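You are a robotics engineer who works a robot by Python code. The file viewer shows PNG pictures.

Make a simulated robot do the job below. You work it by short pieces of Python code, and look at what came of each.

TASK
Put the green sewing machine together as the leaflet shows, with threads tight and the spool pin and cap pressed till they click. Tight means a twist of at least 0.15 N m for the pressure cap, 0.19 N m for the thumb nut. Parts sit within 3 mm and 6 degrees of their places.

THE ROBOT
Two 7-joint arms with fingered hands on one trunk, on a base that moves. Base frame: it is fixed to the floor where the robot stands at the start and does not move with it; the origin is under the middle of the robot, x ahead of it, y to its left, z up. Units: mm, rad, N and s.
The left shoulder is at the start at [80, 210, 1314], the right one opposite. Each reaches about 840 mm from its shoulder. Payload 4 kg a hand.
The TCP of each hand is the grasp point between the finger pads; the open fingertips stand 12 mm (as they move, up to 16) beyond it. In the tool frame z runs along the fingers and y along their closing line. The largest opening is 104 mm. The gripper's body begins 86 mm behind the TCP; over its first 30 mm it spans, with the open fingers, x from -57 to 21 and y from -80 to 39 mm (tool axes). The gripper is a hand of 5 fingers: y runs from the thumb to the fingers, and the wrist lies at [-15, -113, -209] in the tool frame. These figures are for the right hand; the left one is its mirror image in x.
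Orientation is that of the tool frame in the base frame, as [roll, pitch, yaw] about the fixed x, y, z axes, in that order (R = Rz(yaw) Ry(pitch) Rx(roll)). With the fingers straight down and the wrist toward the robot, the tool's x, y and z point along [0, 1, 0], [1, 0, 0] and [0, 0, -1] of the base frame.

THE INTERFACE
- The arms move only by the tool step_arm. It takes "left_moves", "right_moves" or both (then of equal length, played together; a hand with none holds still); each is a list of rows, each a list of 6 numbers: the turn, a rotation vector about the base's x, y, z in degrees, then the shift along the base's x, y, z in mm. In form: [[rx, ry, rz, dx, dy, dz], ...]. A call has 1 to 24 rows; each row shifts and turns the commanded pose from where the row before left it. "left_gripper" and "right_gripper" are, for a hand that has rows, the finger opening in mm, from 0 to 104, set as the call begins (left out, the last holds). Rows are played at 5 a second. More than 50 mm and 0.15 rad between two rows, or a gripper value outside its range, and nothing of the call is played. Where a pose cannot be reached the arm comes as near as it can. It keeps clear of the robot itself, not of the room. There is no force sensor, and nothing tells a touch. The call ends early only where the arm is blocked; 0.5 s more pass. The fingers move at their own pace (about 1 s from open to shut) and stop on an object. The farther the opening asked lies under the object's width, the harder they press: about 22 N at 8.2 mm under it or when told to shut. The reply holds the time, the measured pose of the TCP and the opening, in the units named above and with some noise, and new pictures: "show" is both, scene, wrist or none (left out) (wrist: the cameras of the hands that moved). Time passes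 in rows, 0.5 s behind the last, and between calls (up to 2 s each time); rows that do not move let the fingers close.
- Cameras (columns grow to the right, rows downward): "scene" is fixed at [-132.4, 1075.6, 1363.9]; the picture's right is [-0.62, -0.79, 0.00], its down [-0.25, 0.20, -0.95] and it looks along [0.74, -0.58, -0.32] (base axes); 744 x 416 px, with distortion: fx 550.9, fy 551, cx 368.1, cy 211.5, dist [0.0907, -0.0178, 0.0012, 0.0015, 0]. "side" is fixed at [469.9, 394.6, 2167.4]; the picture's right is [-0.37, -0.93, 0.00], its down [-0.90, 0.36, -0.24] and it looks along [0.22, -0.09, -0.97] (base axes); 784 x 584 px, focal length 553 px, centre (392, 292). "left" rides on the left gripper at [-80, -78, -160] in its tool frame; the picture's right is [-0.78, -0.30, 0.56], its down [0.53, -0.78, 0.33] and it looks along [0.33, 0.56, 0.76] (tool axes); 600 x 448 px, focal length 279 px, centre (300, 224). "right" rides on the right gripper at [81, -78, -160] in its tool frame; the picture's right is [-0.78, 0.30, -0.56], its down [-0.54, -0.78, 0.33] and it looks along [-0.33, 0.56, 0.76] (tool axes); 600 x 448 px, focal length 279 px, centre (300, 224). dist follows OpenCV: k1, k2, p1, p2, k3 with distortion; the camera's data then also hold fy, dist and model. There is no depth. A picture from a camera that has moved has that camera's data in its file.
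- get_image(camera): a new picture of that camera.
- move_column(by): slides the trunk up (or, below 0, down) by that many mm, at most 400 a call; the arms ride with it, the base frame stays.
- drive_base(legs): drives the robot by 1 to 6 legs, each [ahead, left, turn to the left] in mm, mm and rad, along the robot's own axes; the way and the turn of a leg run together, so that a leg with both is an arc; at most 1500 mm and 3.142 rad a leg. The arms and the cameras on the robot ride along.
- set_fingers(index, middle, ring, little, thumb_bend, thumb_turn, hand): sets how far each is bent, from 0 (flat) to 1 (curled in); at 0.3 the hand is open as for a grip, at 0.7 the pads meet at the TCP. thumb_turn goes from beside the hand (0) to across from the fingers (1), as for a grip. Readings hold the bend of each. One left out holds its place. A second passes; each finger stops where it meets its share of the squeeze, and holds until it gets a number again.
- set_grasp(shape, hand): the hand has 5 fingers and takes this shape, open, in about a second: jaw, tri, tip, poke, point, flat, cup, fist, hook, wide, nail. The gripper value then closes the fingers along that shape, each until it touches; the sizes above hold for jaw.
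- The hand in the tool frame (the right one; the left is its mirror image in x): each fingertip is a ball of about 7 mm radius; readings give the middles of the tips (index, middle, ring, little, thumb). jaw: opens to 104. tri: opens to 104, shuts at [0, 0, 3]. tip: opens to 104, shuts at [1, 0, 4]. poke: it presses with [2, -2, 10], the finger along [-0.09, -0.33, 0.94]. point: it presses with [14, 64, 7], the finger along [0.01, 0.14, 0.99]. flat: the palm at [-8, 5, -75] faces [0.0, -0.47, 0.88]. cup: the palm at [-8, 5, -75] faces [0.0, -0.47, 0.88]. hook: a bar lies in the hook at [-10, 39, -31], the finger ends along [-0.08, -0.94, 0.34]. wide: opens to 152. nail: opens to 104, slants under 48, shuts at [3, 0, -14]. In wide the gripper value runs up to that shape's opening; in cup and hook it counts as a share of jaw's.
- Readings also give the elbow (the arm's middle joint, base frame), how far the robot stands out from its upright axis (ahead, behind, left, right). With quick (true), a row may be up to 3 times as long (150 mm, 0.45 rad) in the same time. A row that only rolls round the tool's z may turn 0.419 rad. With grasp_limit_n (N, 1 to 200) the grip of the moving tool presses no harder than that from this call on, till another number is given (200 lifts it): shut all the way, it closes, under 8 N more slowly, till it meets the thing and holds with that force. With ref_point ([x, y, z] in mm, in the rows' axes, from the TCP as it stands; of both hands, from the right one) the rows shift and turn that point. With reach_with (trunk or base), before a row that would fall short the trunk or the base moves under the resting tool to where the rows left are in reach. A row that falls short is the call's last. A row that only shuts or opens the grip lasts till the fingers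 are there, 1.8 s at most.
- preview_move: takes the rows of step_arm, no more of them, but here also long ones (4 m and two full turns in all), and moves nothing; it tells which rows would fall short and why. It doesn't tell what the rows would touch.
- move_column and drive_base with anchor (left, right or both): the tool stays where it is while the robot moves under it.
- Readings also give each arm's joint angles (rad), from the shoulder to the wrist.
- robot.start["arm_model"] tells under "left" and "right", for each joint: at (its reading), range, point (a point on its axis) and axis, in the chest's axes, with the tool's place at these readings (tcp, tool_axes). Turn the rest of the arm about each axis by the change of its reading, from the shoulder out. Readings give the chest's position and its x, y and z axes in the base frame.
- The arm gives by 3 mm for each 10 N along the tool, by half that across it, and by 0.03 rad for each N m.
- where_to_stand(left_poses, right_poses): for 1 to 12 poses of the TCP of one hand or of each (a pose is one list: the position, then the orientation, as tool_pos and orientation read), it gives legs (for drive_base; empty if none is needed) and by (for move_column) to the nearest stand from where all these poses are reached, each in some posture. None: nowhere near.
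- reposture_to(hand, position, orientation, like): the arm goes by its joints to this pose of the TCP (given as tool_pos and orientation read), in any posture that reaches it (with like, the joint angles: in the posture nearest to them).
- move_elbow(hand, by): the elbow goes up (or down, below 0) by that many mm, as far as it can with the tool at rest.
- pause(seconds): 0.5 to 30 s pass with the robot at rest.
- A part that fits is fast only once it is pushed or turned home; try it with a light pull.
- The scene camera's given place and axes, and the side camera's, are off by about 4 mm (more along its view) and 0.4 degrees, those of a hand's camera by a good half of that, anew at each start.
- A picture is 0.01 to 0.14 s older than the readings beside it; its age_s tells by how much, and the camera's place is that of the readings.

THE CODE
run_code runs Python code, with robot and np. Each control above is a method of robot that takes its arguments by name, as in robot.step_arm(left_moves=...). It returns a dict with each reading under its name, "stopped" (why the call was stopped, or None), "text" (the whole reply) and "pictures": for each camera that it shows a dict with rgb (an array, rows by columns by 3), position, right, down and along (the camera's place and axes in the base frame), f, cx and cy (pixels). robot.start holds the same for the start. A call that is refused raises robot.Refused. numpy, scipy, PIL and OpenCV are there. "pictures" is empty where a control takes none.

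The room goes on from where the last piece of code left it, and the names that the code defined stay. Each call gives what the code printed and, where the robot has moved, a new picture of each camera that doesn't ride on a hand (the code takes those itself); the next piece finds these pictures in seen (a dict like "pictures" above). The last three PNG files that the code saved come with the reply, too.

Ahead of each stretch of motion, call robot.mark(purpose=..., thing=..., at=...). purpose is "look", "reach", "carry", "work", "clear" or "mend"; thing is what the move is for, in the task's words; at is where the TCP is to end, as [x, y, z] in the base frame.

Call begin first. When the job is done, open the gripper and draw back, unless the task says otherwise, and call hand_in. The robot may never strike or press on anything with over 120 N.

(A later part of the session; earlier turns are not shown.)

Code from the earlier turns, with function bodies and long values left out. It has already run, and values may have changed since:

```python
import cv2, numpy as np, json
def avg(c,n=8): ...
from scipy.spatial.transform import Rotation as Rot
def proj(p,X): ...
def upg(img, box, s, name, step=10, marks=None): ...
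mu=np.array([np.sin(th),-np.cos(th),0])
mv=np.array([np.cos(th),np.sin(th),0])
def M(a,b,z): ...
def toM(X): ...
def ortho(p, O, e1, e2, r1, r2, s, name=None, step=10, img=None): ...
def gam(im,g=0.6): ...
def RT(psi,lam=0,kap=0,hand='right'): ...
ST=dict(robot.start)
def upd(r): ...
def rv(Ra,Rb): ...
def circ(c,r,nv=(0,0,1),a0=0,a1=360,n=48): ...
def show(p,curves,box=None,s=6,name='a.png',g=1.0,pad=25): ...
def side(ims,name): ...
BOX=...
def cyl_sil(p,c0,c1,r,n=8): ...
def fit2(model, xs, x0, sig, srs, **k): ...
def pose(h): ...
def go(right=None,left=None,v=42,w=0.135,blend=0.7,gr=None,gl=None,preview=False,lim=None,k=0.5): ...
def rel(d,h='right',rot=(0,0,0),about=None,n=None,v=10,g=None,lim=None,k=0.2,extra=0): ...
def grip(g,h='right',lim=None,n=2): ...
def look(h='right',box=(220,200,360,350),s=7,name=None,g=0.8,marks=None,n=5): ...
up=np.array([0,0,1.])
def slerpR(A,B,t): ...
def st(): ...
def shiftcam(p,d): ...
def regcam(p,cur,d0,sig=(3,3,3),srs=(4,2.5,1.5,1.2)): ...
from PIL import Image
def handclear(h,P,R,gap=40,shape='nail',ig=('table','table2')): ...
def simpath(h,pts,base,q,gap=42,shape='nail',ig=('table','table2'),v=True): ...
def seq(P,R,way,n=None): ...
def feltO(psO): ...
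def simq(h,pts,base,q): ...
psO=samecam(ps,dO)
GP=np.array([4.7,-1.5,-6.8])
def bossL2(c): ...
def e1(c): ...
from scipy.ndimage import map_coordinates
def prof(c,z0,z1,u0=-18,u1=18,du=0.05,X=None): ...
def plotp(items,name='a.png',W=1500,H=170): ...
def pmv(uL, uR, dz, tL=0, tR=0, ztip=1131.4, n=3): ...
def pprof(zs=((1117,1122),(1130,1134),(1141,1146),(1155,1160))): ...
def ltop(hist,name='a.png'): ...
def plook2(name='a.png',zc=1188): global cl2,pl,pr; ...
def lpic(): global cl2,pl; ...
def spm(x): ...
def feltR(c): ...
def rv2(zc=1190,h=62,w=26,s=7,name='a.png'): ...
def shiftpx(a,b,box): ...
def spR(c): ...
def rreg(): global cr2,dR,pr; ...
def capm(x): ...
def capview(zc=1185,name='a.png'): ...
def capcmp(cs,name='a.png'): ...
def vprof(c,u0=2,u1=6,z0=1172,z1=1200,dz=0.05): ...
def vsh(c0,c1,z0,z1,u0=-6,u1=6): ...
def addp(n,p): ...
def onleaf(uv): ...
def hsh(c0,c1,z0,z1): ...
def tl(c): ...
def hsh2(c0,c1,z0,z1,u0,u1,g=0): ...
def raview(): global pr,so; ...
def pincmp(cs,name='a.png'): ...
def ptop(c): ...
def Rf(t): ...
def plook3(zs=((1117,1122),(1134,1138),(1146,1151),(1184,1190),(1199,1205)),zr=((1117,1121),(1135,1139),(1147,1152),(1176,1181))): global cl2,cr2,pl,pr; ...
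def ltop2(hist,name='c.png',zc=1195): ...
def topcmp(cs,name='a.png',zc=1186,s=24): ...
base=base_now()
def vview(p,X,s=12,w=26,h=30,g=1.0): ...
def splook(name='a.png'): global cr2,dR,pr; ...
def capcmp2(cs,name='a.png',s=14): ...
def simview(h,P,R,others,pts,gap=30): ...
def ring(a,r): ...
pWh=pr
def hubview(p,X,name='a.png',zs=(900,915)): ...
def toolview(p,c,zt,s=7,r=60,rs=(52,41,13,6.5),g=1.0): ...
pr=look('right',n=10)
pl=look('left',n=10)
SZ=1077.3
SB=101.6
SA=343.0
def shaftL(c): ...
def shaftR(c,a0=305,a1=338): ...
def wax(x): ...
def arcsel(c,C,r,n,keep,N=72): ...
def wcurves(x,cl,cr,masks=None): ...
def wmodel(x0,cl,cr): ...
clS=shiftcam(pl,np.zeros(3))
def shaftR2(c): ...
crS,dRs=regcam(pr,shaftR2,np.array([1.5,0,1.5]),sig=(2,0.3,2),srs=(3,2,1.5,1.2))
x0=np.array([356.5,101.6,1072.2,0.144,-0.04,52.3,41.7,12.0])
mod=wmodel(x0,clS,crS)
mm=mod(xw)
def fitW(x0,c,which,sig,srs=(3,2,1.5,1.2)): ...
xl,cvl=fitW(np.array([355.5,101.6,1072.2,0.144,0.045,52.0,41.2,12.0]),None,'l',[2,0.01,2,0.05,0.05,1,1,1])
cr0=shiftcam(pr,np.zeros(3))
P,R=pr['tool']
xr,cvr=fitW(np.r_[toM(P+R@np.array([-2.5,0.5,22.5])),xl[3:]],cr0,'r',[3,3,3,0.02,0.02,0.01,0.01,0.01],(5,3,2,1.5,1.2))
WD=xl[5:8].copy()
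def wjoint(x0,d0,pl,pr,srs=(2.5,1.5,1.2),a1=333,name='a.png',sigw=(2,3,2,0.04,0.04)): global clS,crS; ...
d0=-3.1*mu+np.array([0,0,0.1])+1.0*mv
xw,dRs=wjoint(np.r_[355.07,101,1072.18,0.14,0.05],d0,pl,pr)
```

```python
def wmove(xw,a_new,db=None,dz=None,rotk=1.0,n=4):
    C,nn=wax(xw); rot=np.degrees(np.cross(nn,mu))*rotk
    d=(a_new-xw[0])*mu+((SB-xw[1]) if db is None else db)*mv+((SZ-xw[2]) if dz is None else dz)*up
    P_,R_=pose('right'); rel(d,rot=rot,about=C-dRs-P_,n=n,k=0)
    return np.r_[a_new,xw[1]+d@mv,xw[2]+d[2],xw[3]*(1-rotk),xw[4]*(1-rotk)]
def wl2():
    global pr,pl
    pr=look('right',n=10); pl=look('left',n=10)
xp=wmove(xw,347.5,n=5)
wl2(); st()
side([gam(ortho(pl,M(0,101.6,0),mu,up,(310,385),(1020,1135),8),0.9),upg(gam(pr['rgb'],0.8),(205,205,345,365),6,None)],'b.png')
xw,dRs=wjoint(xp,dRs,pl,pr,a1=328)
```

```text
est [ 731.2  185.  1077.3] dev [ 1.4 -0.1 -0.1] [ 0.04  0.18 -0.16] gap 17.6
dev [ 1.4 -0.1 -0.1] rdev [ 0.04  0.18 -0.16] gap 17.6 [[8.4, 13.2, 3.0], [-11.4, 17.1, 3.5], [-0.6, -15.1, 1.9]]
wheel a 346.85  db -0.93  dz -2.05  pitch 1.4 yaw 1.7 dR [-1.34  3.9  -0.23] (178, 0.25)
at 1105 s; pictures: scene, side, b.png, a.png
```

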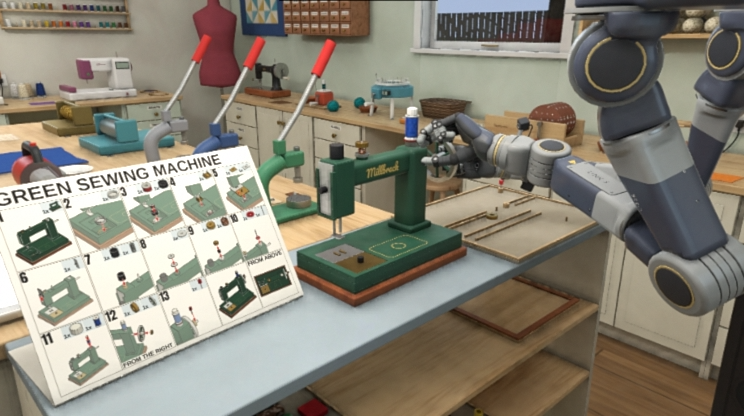

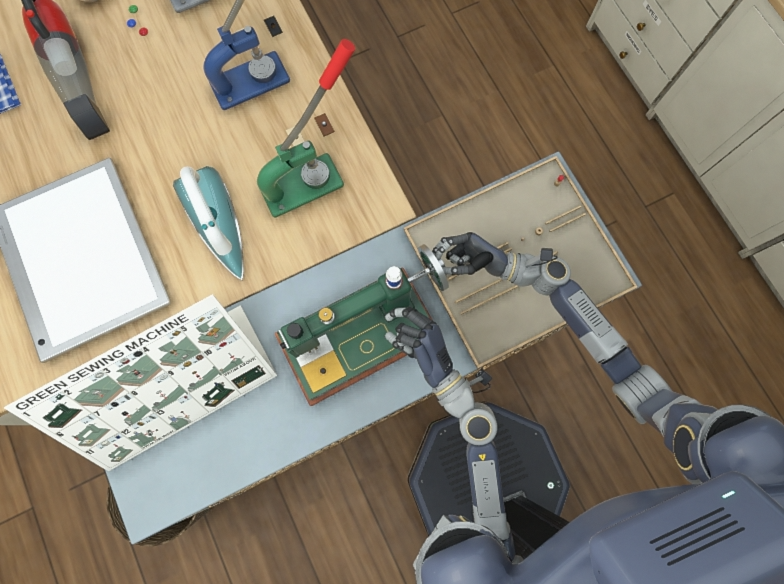

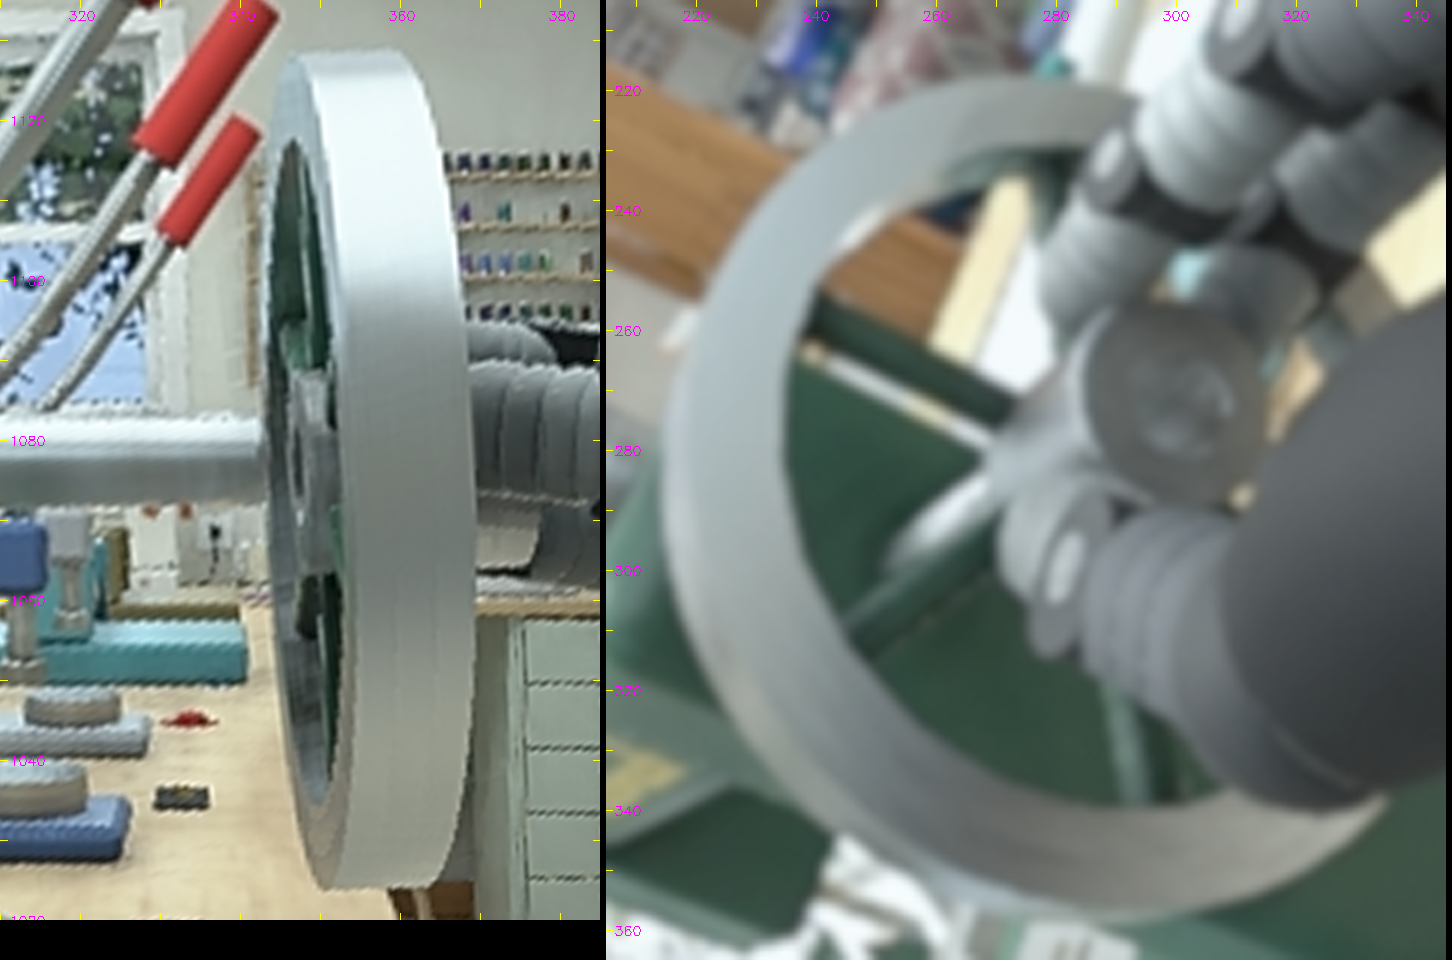

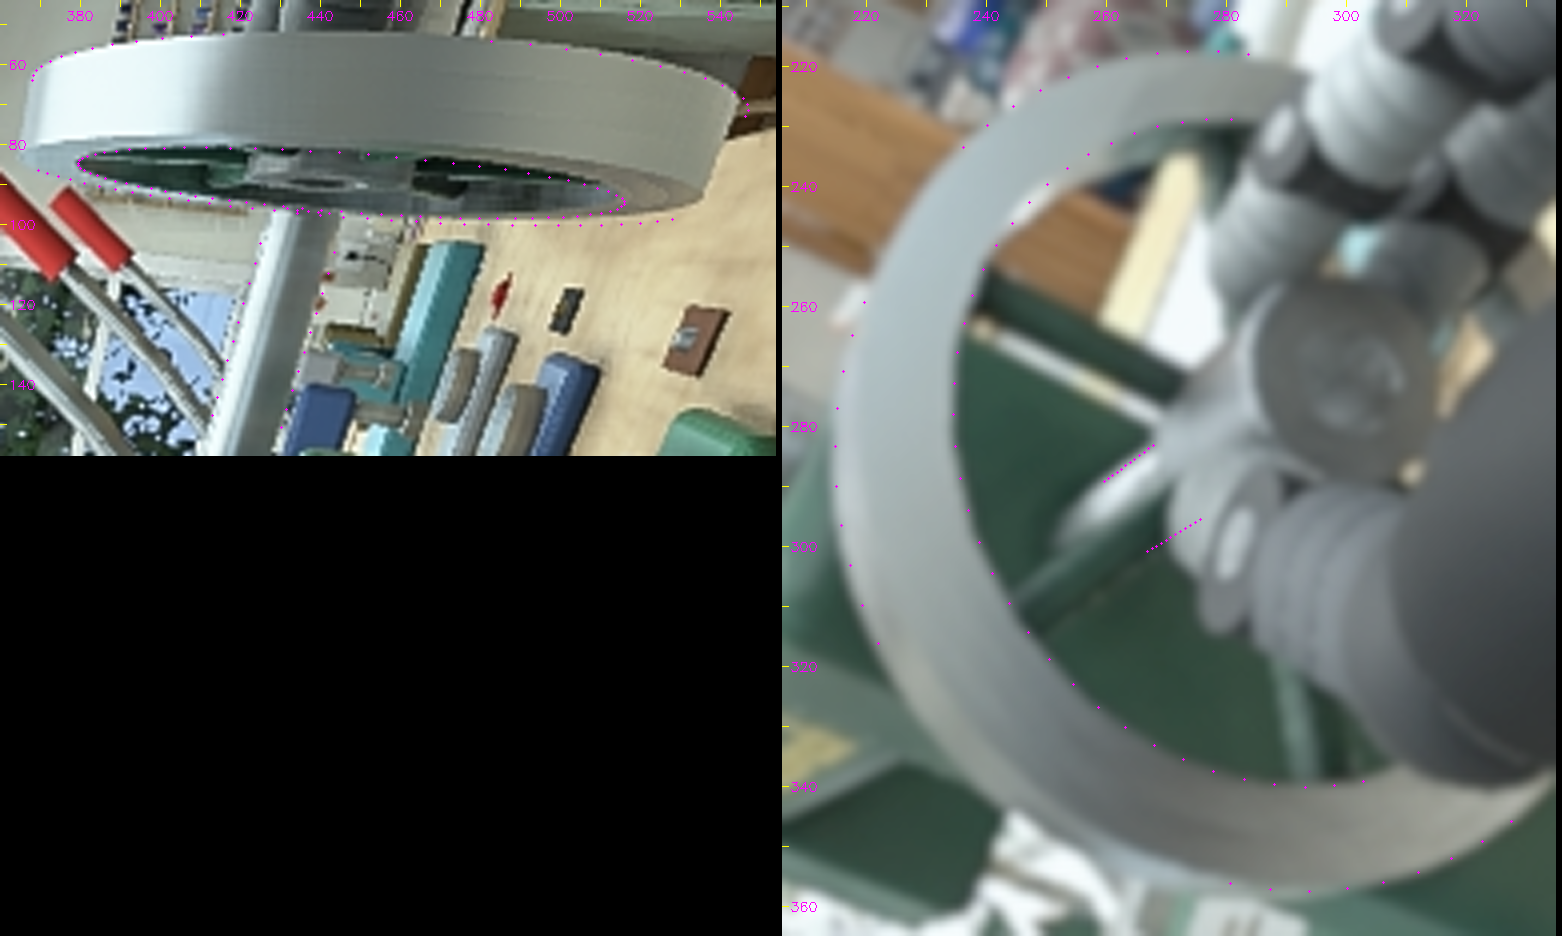

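```python
def ovh(n=24):
    p=avg('side',n); c=dict(psO); c['rgb']=p['rgb']; c['f32']=p['f32']; c.pop('g',None); return c
co=ovh()
im=ortho(co,M(0,0,1076),mu,mv,(290,385),(40,165),8)
def oprof(c,a0,a1,z=1076,b0=35,b1=170):
    bs=np.arange(b0,b1,0.2); As=np.linspace(a0,a1,12); X=np.array([M(a,b,z) for a in As for b in bs]); q=proj(c,X)-0.5
    v=np.stack([map_coordinates(c['f32'][...,k],[q[:,1],q[:,0]],order=3,mode='nearest') for k in range(3)],-1).reshape(len(As),len(bs),3).mean(0); return bs,v
Image.fromarray(im).save('a.png')
```

```text
at 1105 s; pictures: a.png
```

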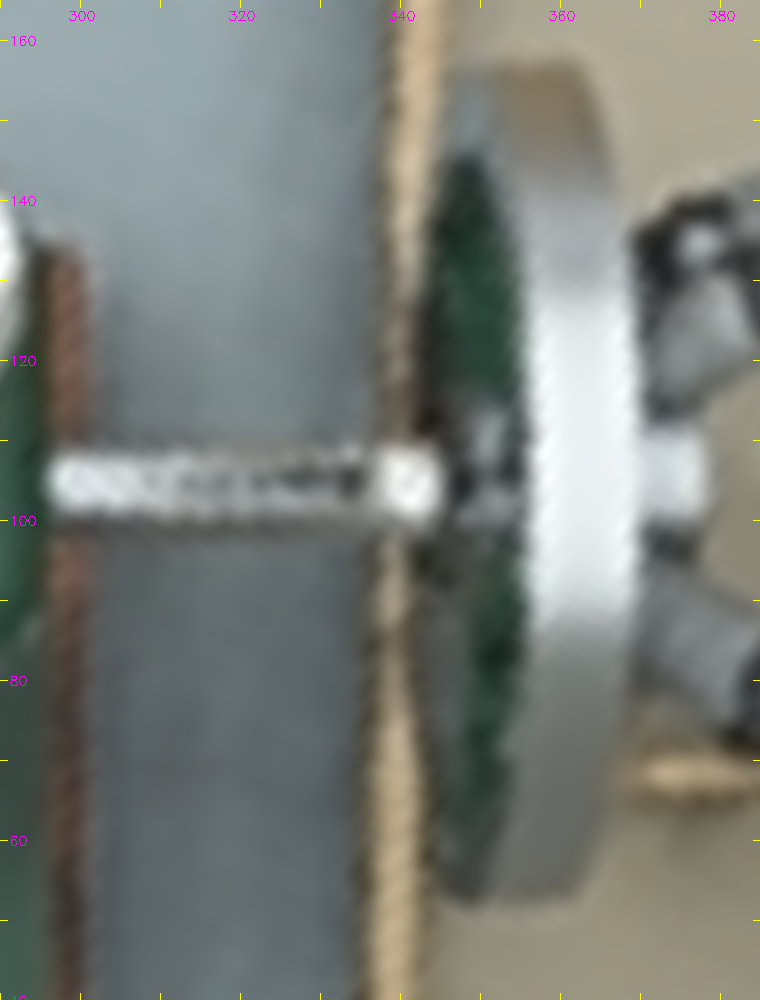

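```python
xw2=np.array([347.3,SB-0.5,1075.9,np.radians(2.0),np.radians(1.5)])
P_,R_=pose('right'); C,nn=wax(xw2); rot=np.cross(nn,mu); Rr=Rot.from_rotvec(rot).as_matrix(); ab=C-dRs
d1=(344.8-xw2[0])*mu+0.5*mv+2.1*up
P1=ab+d1+Rr@(P_-ab); R1=Rr@R_
go(right=[(P1,R1,2),(P1-5.5*mu,R1,2.5)],blend=0.4,k=0)
wl2(); st()
side([gam(ortho(pl,M(0,101.6,0),mu,up,(300,385),(1020,1135),8),0.9),upg(gam(pr['rgb'],0.8),(205,205,345,365),6,None)],'b.png')
```

```text
right n 5 at [ 731.1  192.9 1079.6] err [ 0.9 -0.   1. ] [ 0.16  0.23 -0.13] gap 17.3 q [ 0.42  0.36 -0.71  1.24  2.06 -0.74 -0.12] elb [ 335.  -92. 1027.]
dev [ 0.9 -0.   1. ] rdev [ 0.16  0.23 -0.13] gap 17.3 [[7.8, 13.1, 2.7], [-10.3, 16.4, 3.5], [-1.4, -15.3, 1.6]]
at 1107 s; pictures: scene, side, b.png
```

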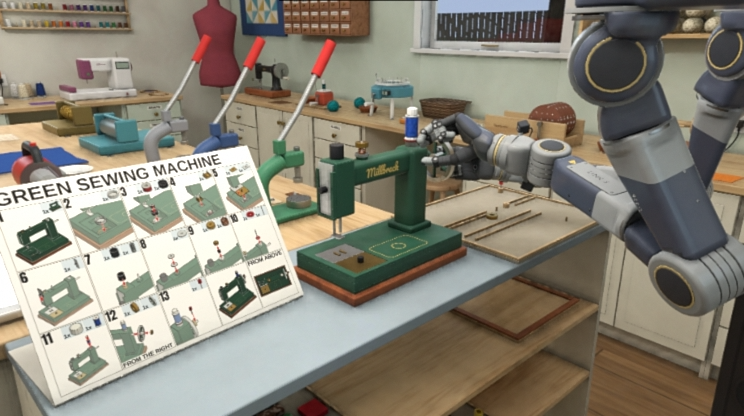

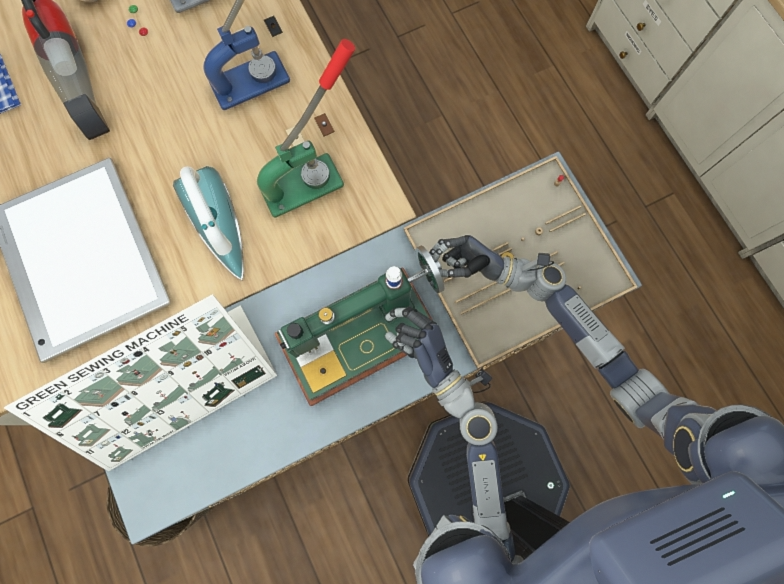

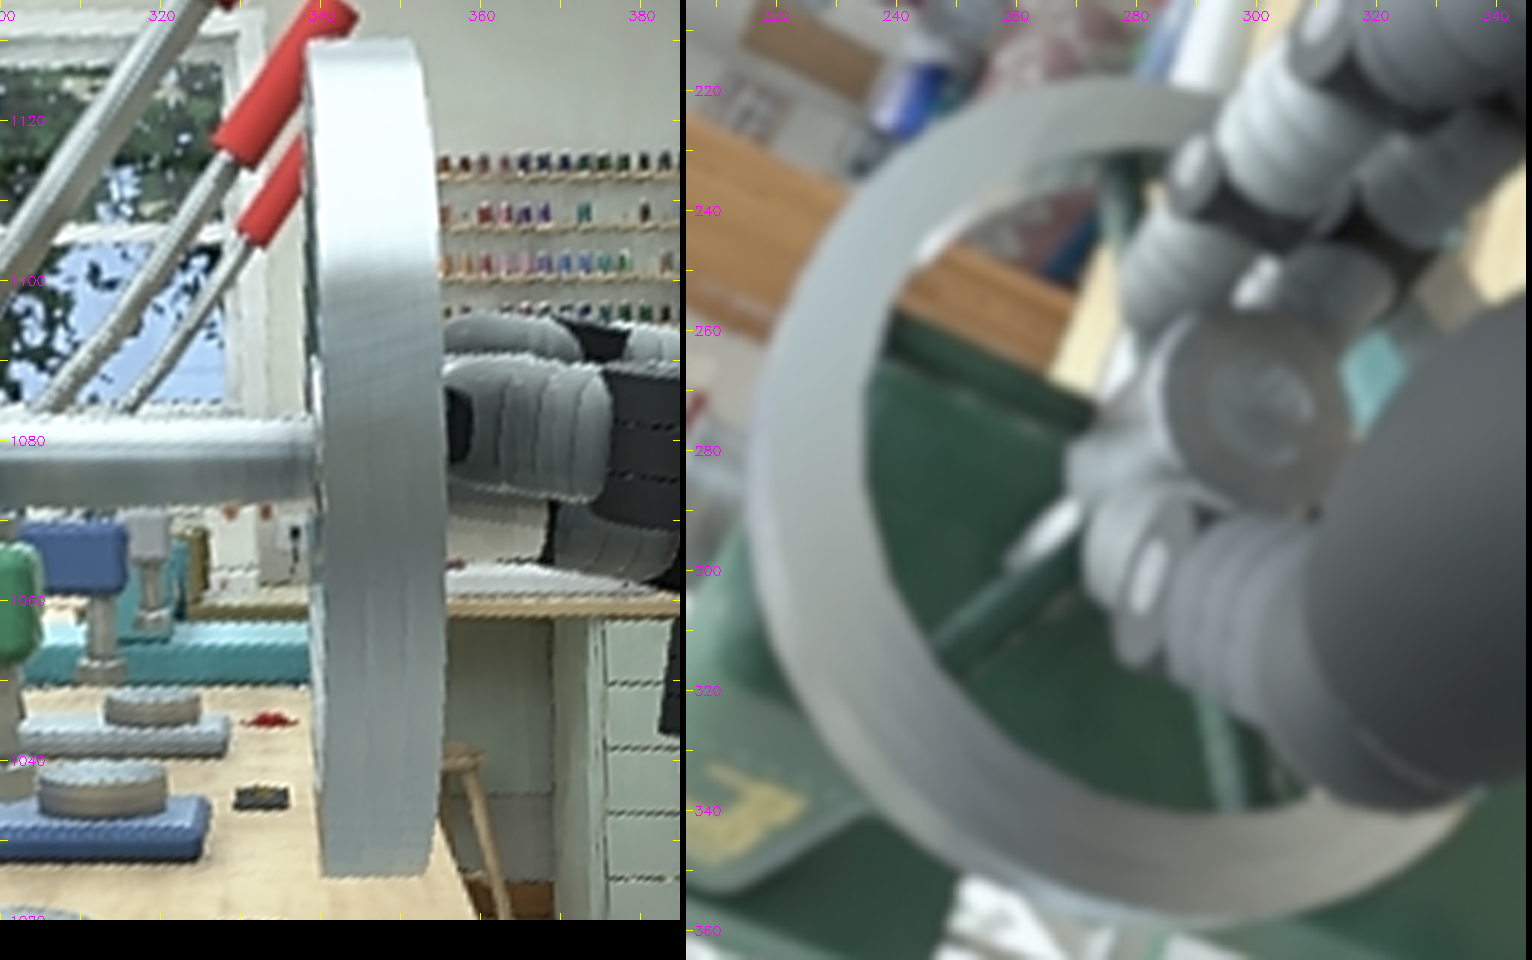

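```python
P_,R_=pose('right')
go(right=[(P_-14*mu,R_,5),(P_-42*mu,R_,8)],blend=0.5,k=0)
wl2(); st()
side([gam(ortho(pl,M(0,101.6,0),mu,up,(280,365),(1020,1135),8),0.9),upg(gam(pr['rgb'],0.8),(205,205,345,365),6,None)],'b.png')
```

```text
right n 8 at [ 725.2  235.1 1078.3] err [-0.   0.5 -0.4] [ 0.17  0.21 -0.17] gap 17.3 q [ 0.32  0.36 -0.74  1.24  2.13 -0.62 -0.18] elb [ 338.  -84. 1027.]
dev [-0.   0.5 -0.4] rdev [ 0.17  0.21 -0.17] gap 17.3 [[7.8, 13.1, 2.7], [-10.3, 16.4, 3.5], [-1.4, -15.3, 1.6]]
at 1108 s; pictures: scene, side, b.png
```

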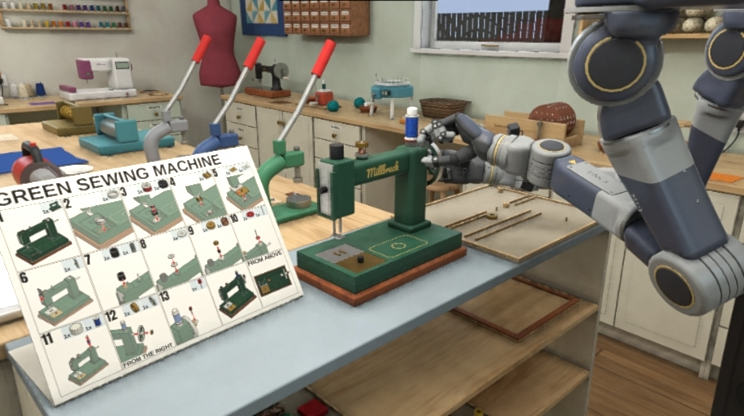

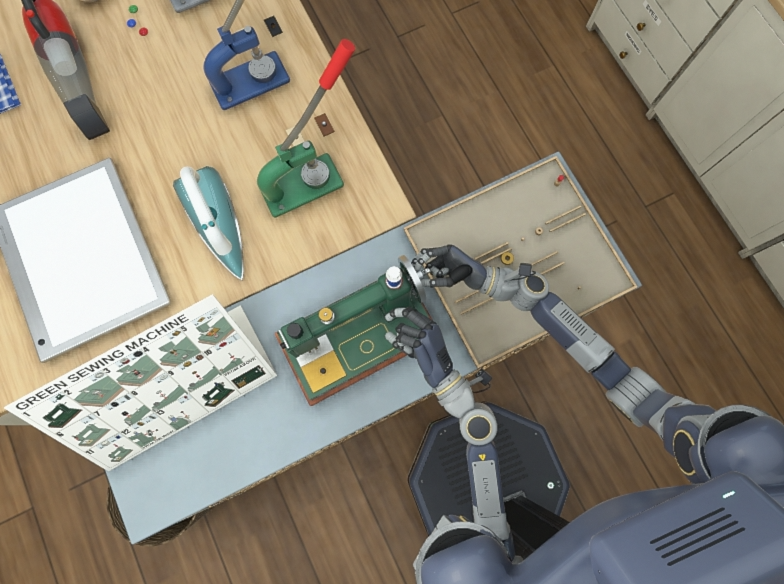

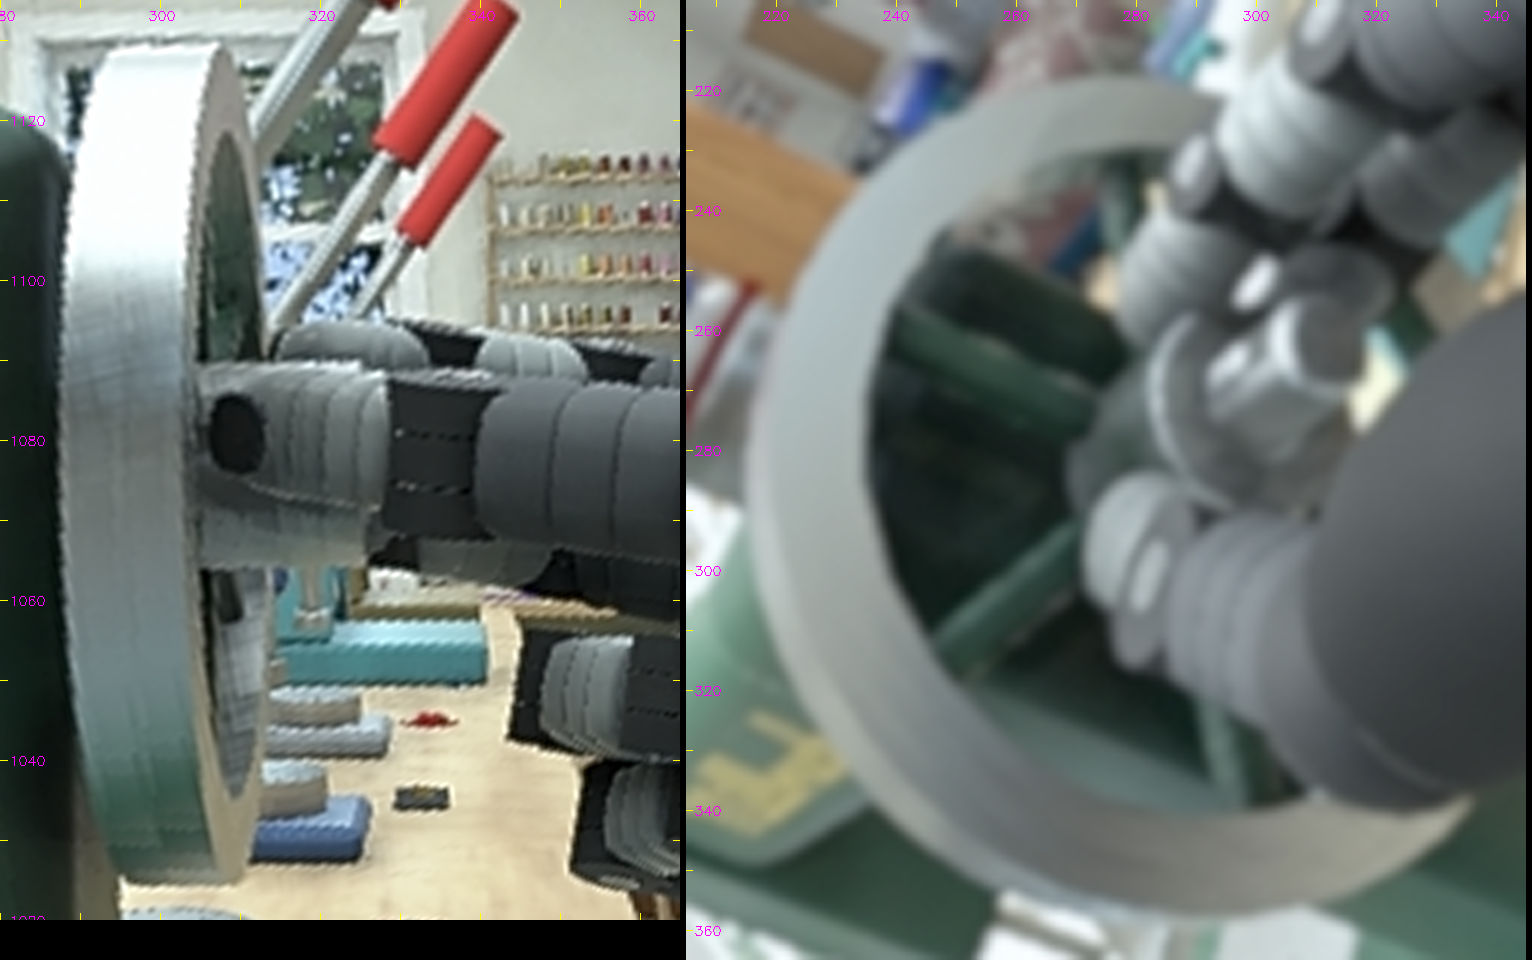

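```python
rel(-7.8*mu,n=4,k=0)
wl2(); st()
side([gam(ortho(pl,M(0,101.6,0),mu,up,(280,365),(1020,1135),8),0.9),upg(gam(pr['rgb'],0.8),(205,205,345,365),6,None)],'b.png')
```

```text
est [ 724.3  242.4 1078.6] dev [ 1.4 -1.   0.1] [ 0.18  0.31 -0.11] gap 17.4
dev [ 1.4 -1.   0.1] rdev [ 0.18  0.31 -0.11] gap 17.4 [[7.8, 13.1, 2.7], [-10.3, 16.4, 3.5], [-1.4, -15.3, 1.6]]
at 1109 s; pictures: scene, side, b.png
```

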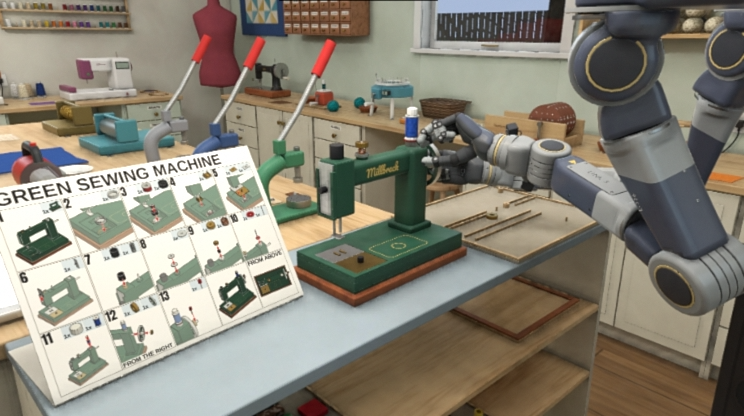

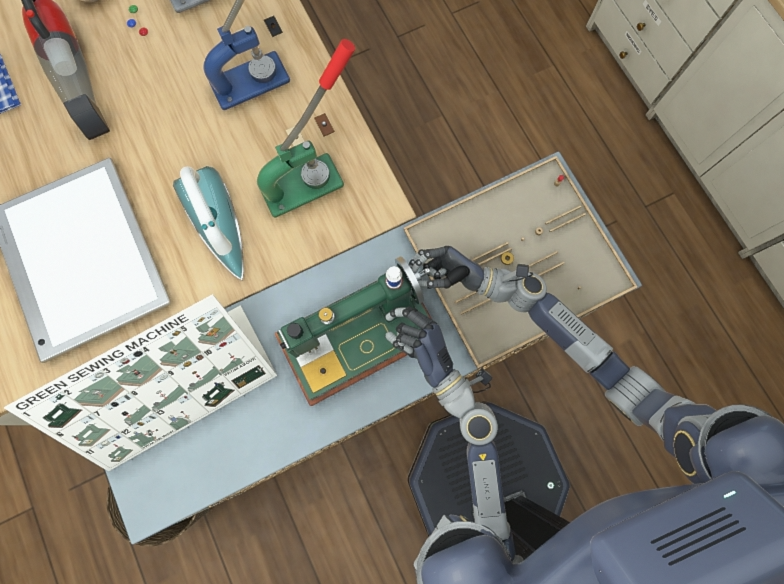

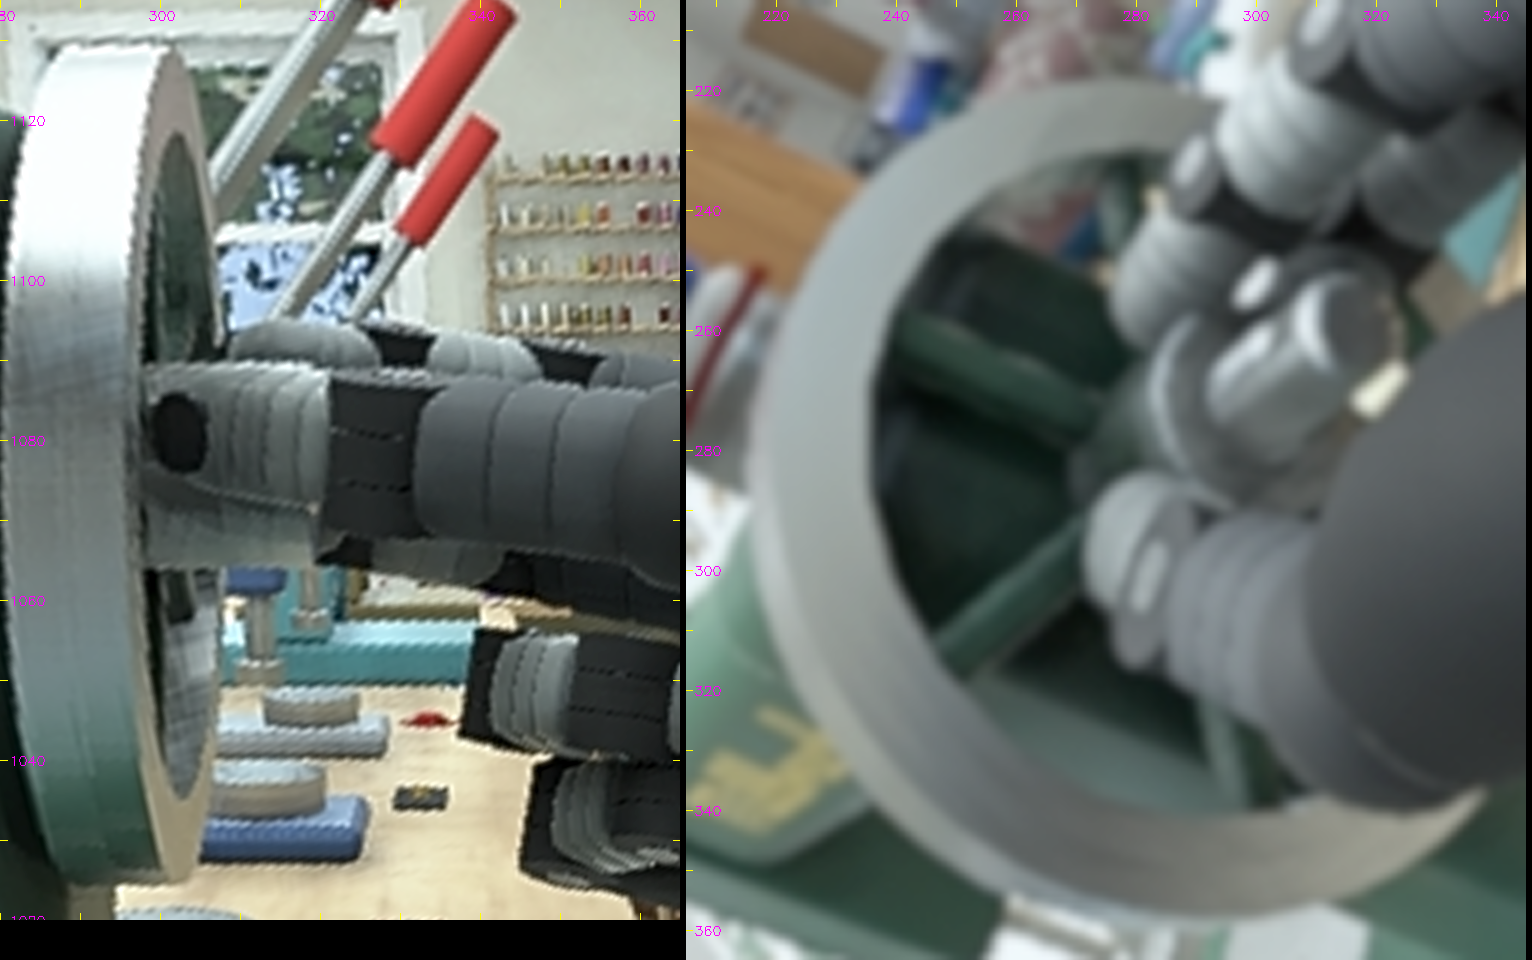

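```python
BOX['wheelM']=(291,305,50,153,1025,1129); BOX['hubM']=(305,321,88,115,1063,1090)
P0,R0=pose('right'); q0=np.array(ST['right_joint angles'])
# collar from the picture taken over the wheel
im=gam(ortho(pWh,np.array([733,-1.3,895.6]),np.array([0,-1.,0]),np.array([1.,0,0]),(-50,50),(-50,50),8,step=10),1.0).copy()
cv2.circle(im,(400,400),120,(255,0,255),1); cv2.circle(im,(400,400),50,(255,0,255),1); Image.fromarray(im).save('a.png')
Rcl=RT(96.75); CC=np.array([731.,0,889]); Pc=CC-Rcl@GP; Pch=np.r_[Pc[:2],930]
wr=[(P0+3*mu,R0,3),(P0+55*mu,R0,18),(M(430,100,1060),slerpR(R0,Rcl,0.35)),(Pch+[0,8,50],slerpR(R0,Rcl,0.9)),(Pch,Rcl,25)]
pts=seq(P0,R0,wr); print(len(pts),np.degrees(np.linalg.norm(rv(R0,Rcl))))
q=simpath('right',pts[4:],base,q0,40,'tri'); simq('right',pts,base,q0)
print([handclear('right',P,R,40,'tri')[0] for P,R in pts])
simpath('right',[(np.r_[Pc[:2],z],Rcl) for z in (910,882)],base,q,40,'nail',ig=('table','collar'))
go(right=wr,preview=True);
```

```text
23 128.35262497250372
arm (81.7, 'j6', 'table', 0) hand (23.0, 'thumb', 'shaft', 0) ikerr 0.0001 margin 0.41 q [ 0.5   1.04 -1.1   0.78  1.53 -1.46 -1.57] elb [ 472. -179. 1152.]
  max step [0.05 0.08 0.04 0.07 0.06 0.11 0.1 ] q1max 0.49 q6 -1.59 -0.61
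[-2.4, 5.1, 11.0, 14.3, 23.0, 30.4, 36.8, 43.1, 49.6, 56.4, 64.2, 74.2, 85.6, 97.7, 108.0, 106.3, 95.4, 86.4, 79.0, 70.1, 52.4, 32.4, 25.1]
arm (89.8, 'j7', 'holder', 1) hand (19.7, 'thumb', 'peg', 1) ikerr 0.0001 margin 0.57 q [ 0.44  0.99 -1.1   0.64  1.53 -1.39 -1.69] elb [ 472. -164. 1142.]
23 every row is in reach
right
at 1109 s; pictures: scene, side, a.png
```

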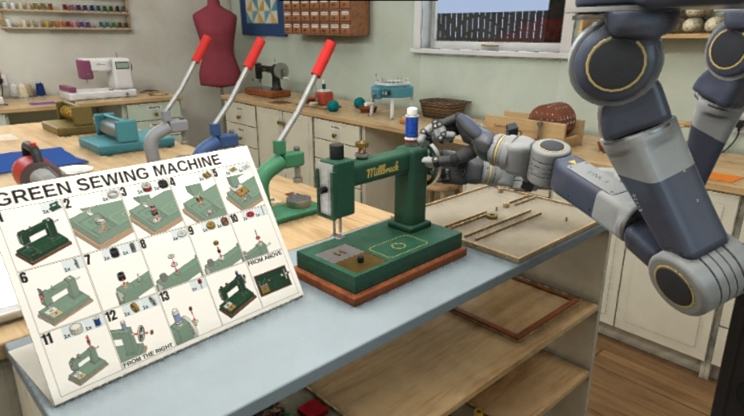

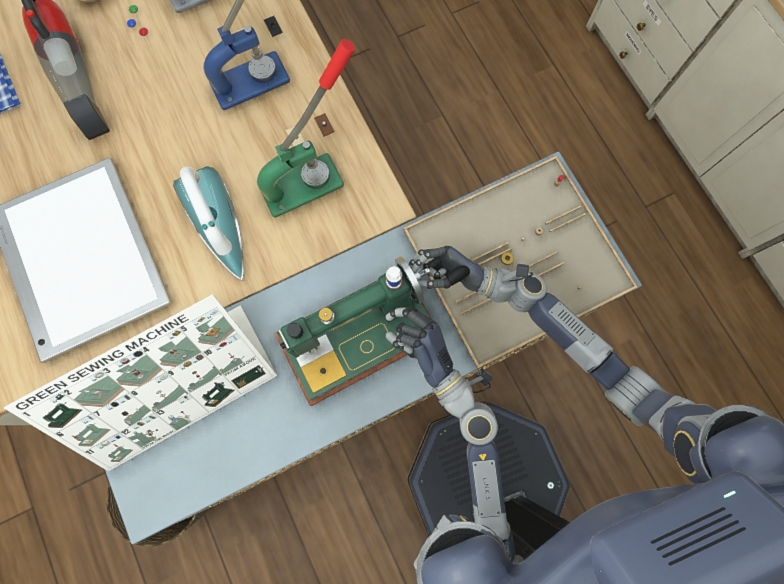

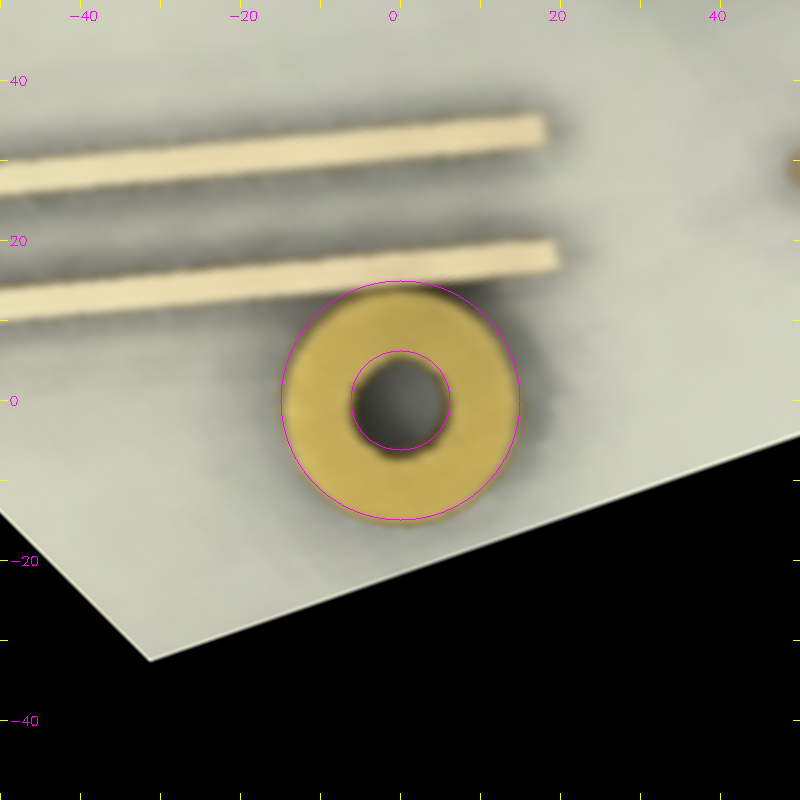

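```python
Rcl=RT(94); CC=np.array([732.1,-1.3,889]); Pc=CC-Rcl@GP; Pch=np.r_[Pc[:2],925]
robot.mark(purpose='clear',thing='hand wheel',at=[float(x) for x in P0+55*mu])
grip(40,n=1)
robot.mark(purpose='reach',thing='brass collar',at=[float(Pc[0]),float(Pc[1]),882.0])
wr=[(P0+52*mu,R0,18),(M(430,100,1060),slerpR(R0,Rcl,0.35)),(Pch+[0,8,50],slerpR(R0,Rcl,0.9)),(Pch,Rcl,25)]
go(right=wr)
upd(robot.set_grasp(shape='nail',hand='right'))
pr=look('right',n=10); pl=look('left',n=10); plW=pl
im=gam(ortho(pr,np.array([732.1,-1.3,895.6]),np.array([0,-1.,0]),np.array([1.,0,0]),(-50,50),(-50,50),8,step=10),1.0).copy()
cv2.circle(im,(400,400),120,(255,0,255),1); cv2.circle(im,(400,400),50,(255,0,255),1)
side([im,gam(ortho(pl,M(0,101.6,0),mu,up,(280,365),(1020,1135),7),0.9)],'a.png')
```

```text
gap 40.2 tips [9.4, 27.3, 4.5] [-0.5, -28.0, 2.4] dev [ 0.3 -0.3 -0.4]
right n 22 at [737.3  -0.6 925.2] err [ 0.6 -1.2  0.2] [0.18 0.1  0.14] gap 40.2 q [ 0.51  1.03 -1.11  0.8   1.53 -1.43 -1.54] elb [ 466. -185. 1151.]
at 1118 s; pictures: scene, side, a.png
```

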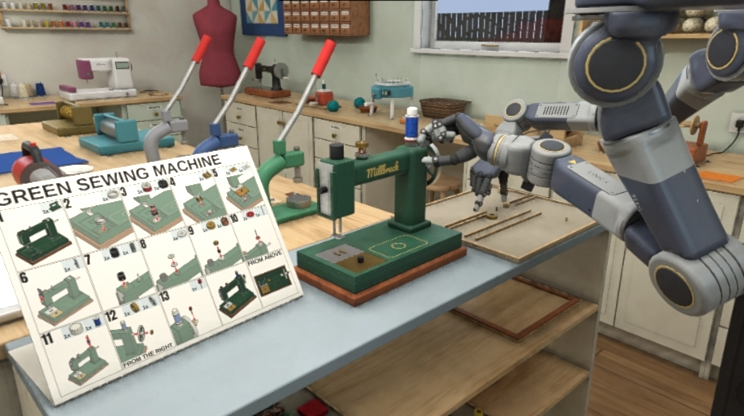

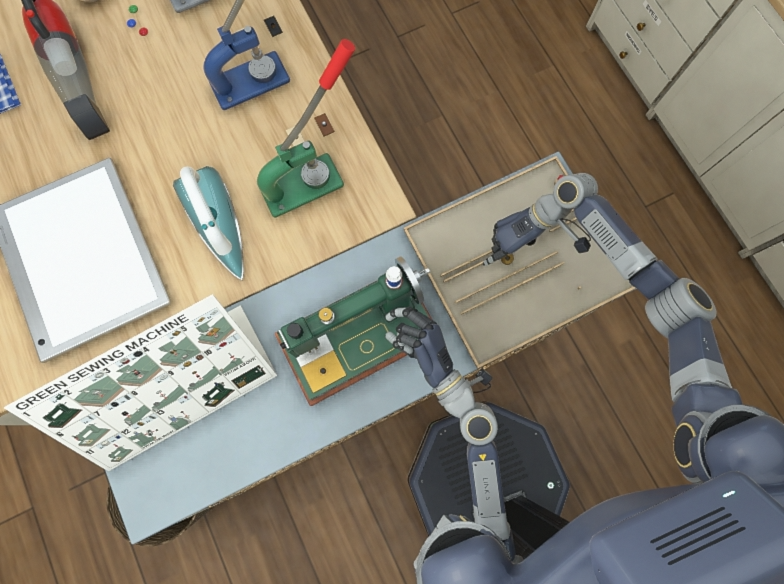

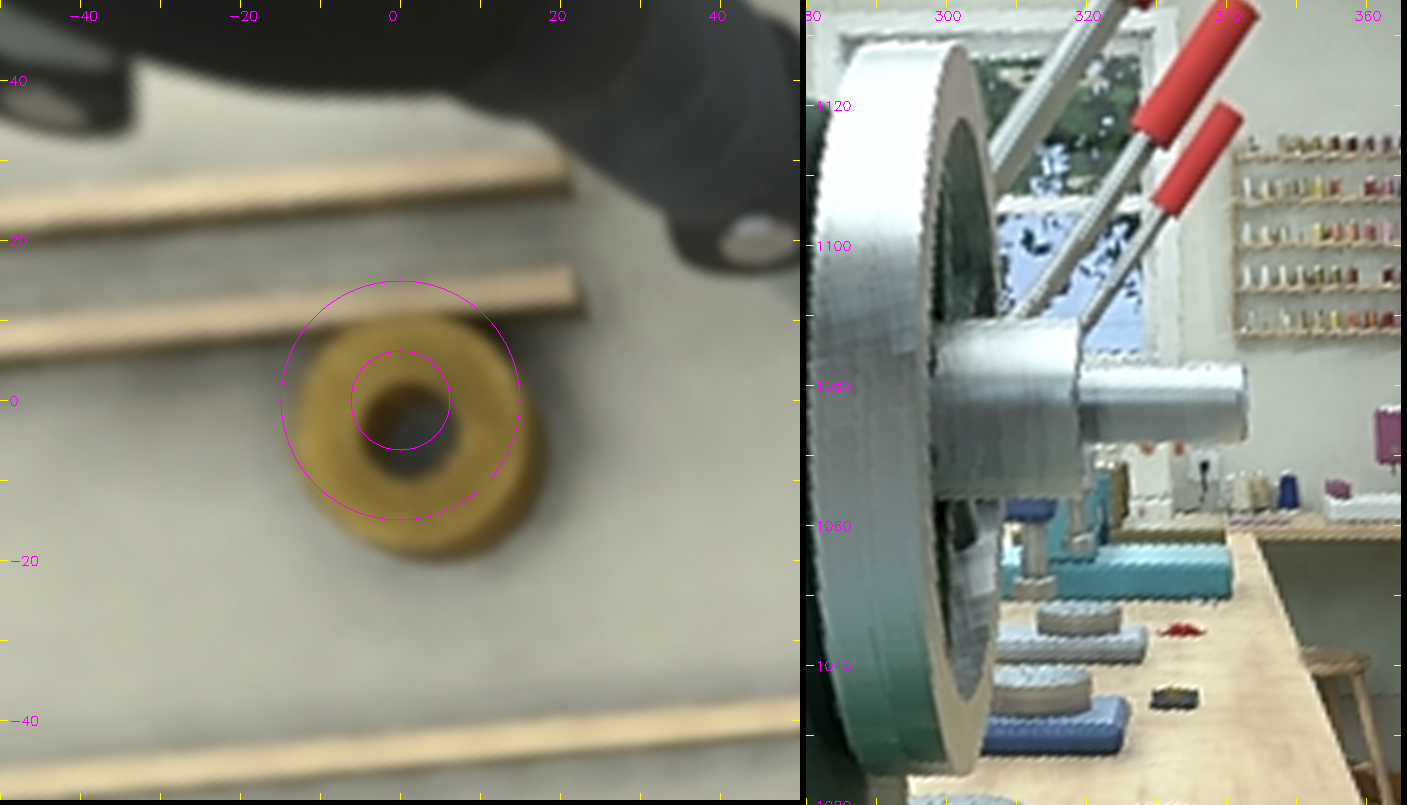

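```python
CC=np.array([729.2,-1.8,889]); Pc=CC-Rcl@GP
go(right=[(np.r_[Pc[:2],905],Rcl,8),(np.r_[Pc[:2],890],Rcl,7)],gr=42,lim=6)
pr=look('right',n=10); st()
def colview(p,zs,c=GP,name='a.png'):
    side([toolview(p,c,z,s=11,r=36,rs=(15,6.25),g=0.8) for z in zs],name)
colview(pr,(-4.0,3.0))
```

```text
right n 7 at [733.9   0.8 889.2] err [ 0.1  0.7 -0.8] [0.18 0.13 0.12] gap 42.3 q [ 0.48  0.98 -1.1   0.72  1.51 -1.38 -1.61] elb [ 466. -173. 1141.]
dev [ 0.   0.4 -0.4] rdev [0.09 0.07 0.06] gap 42.3 [[0.9, 29.6, -13.8], [-9.0, -4.0, -47.0], [1.7, -28.6, -15.5]]
at 1119 s; pictures: scene, side, a.png
```

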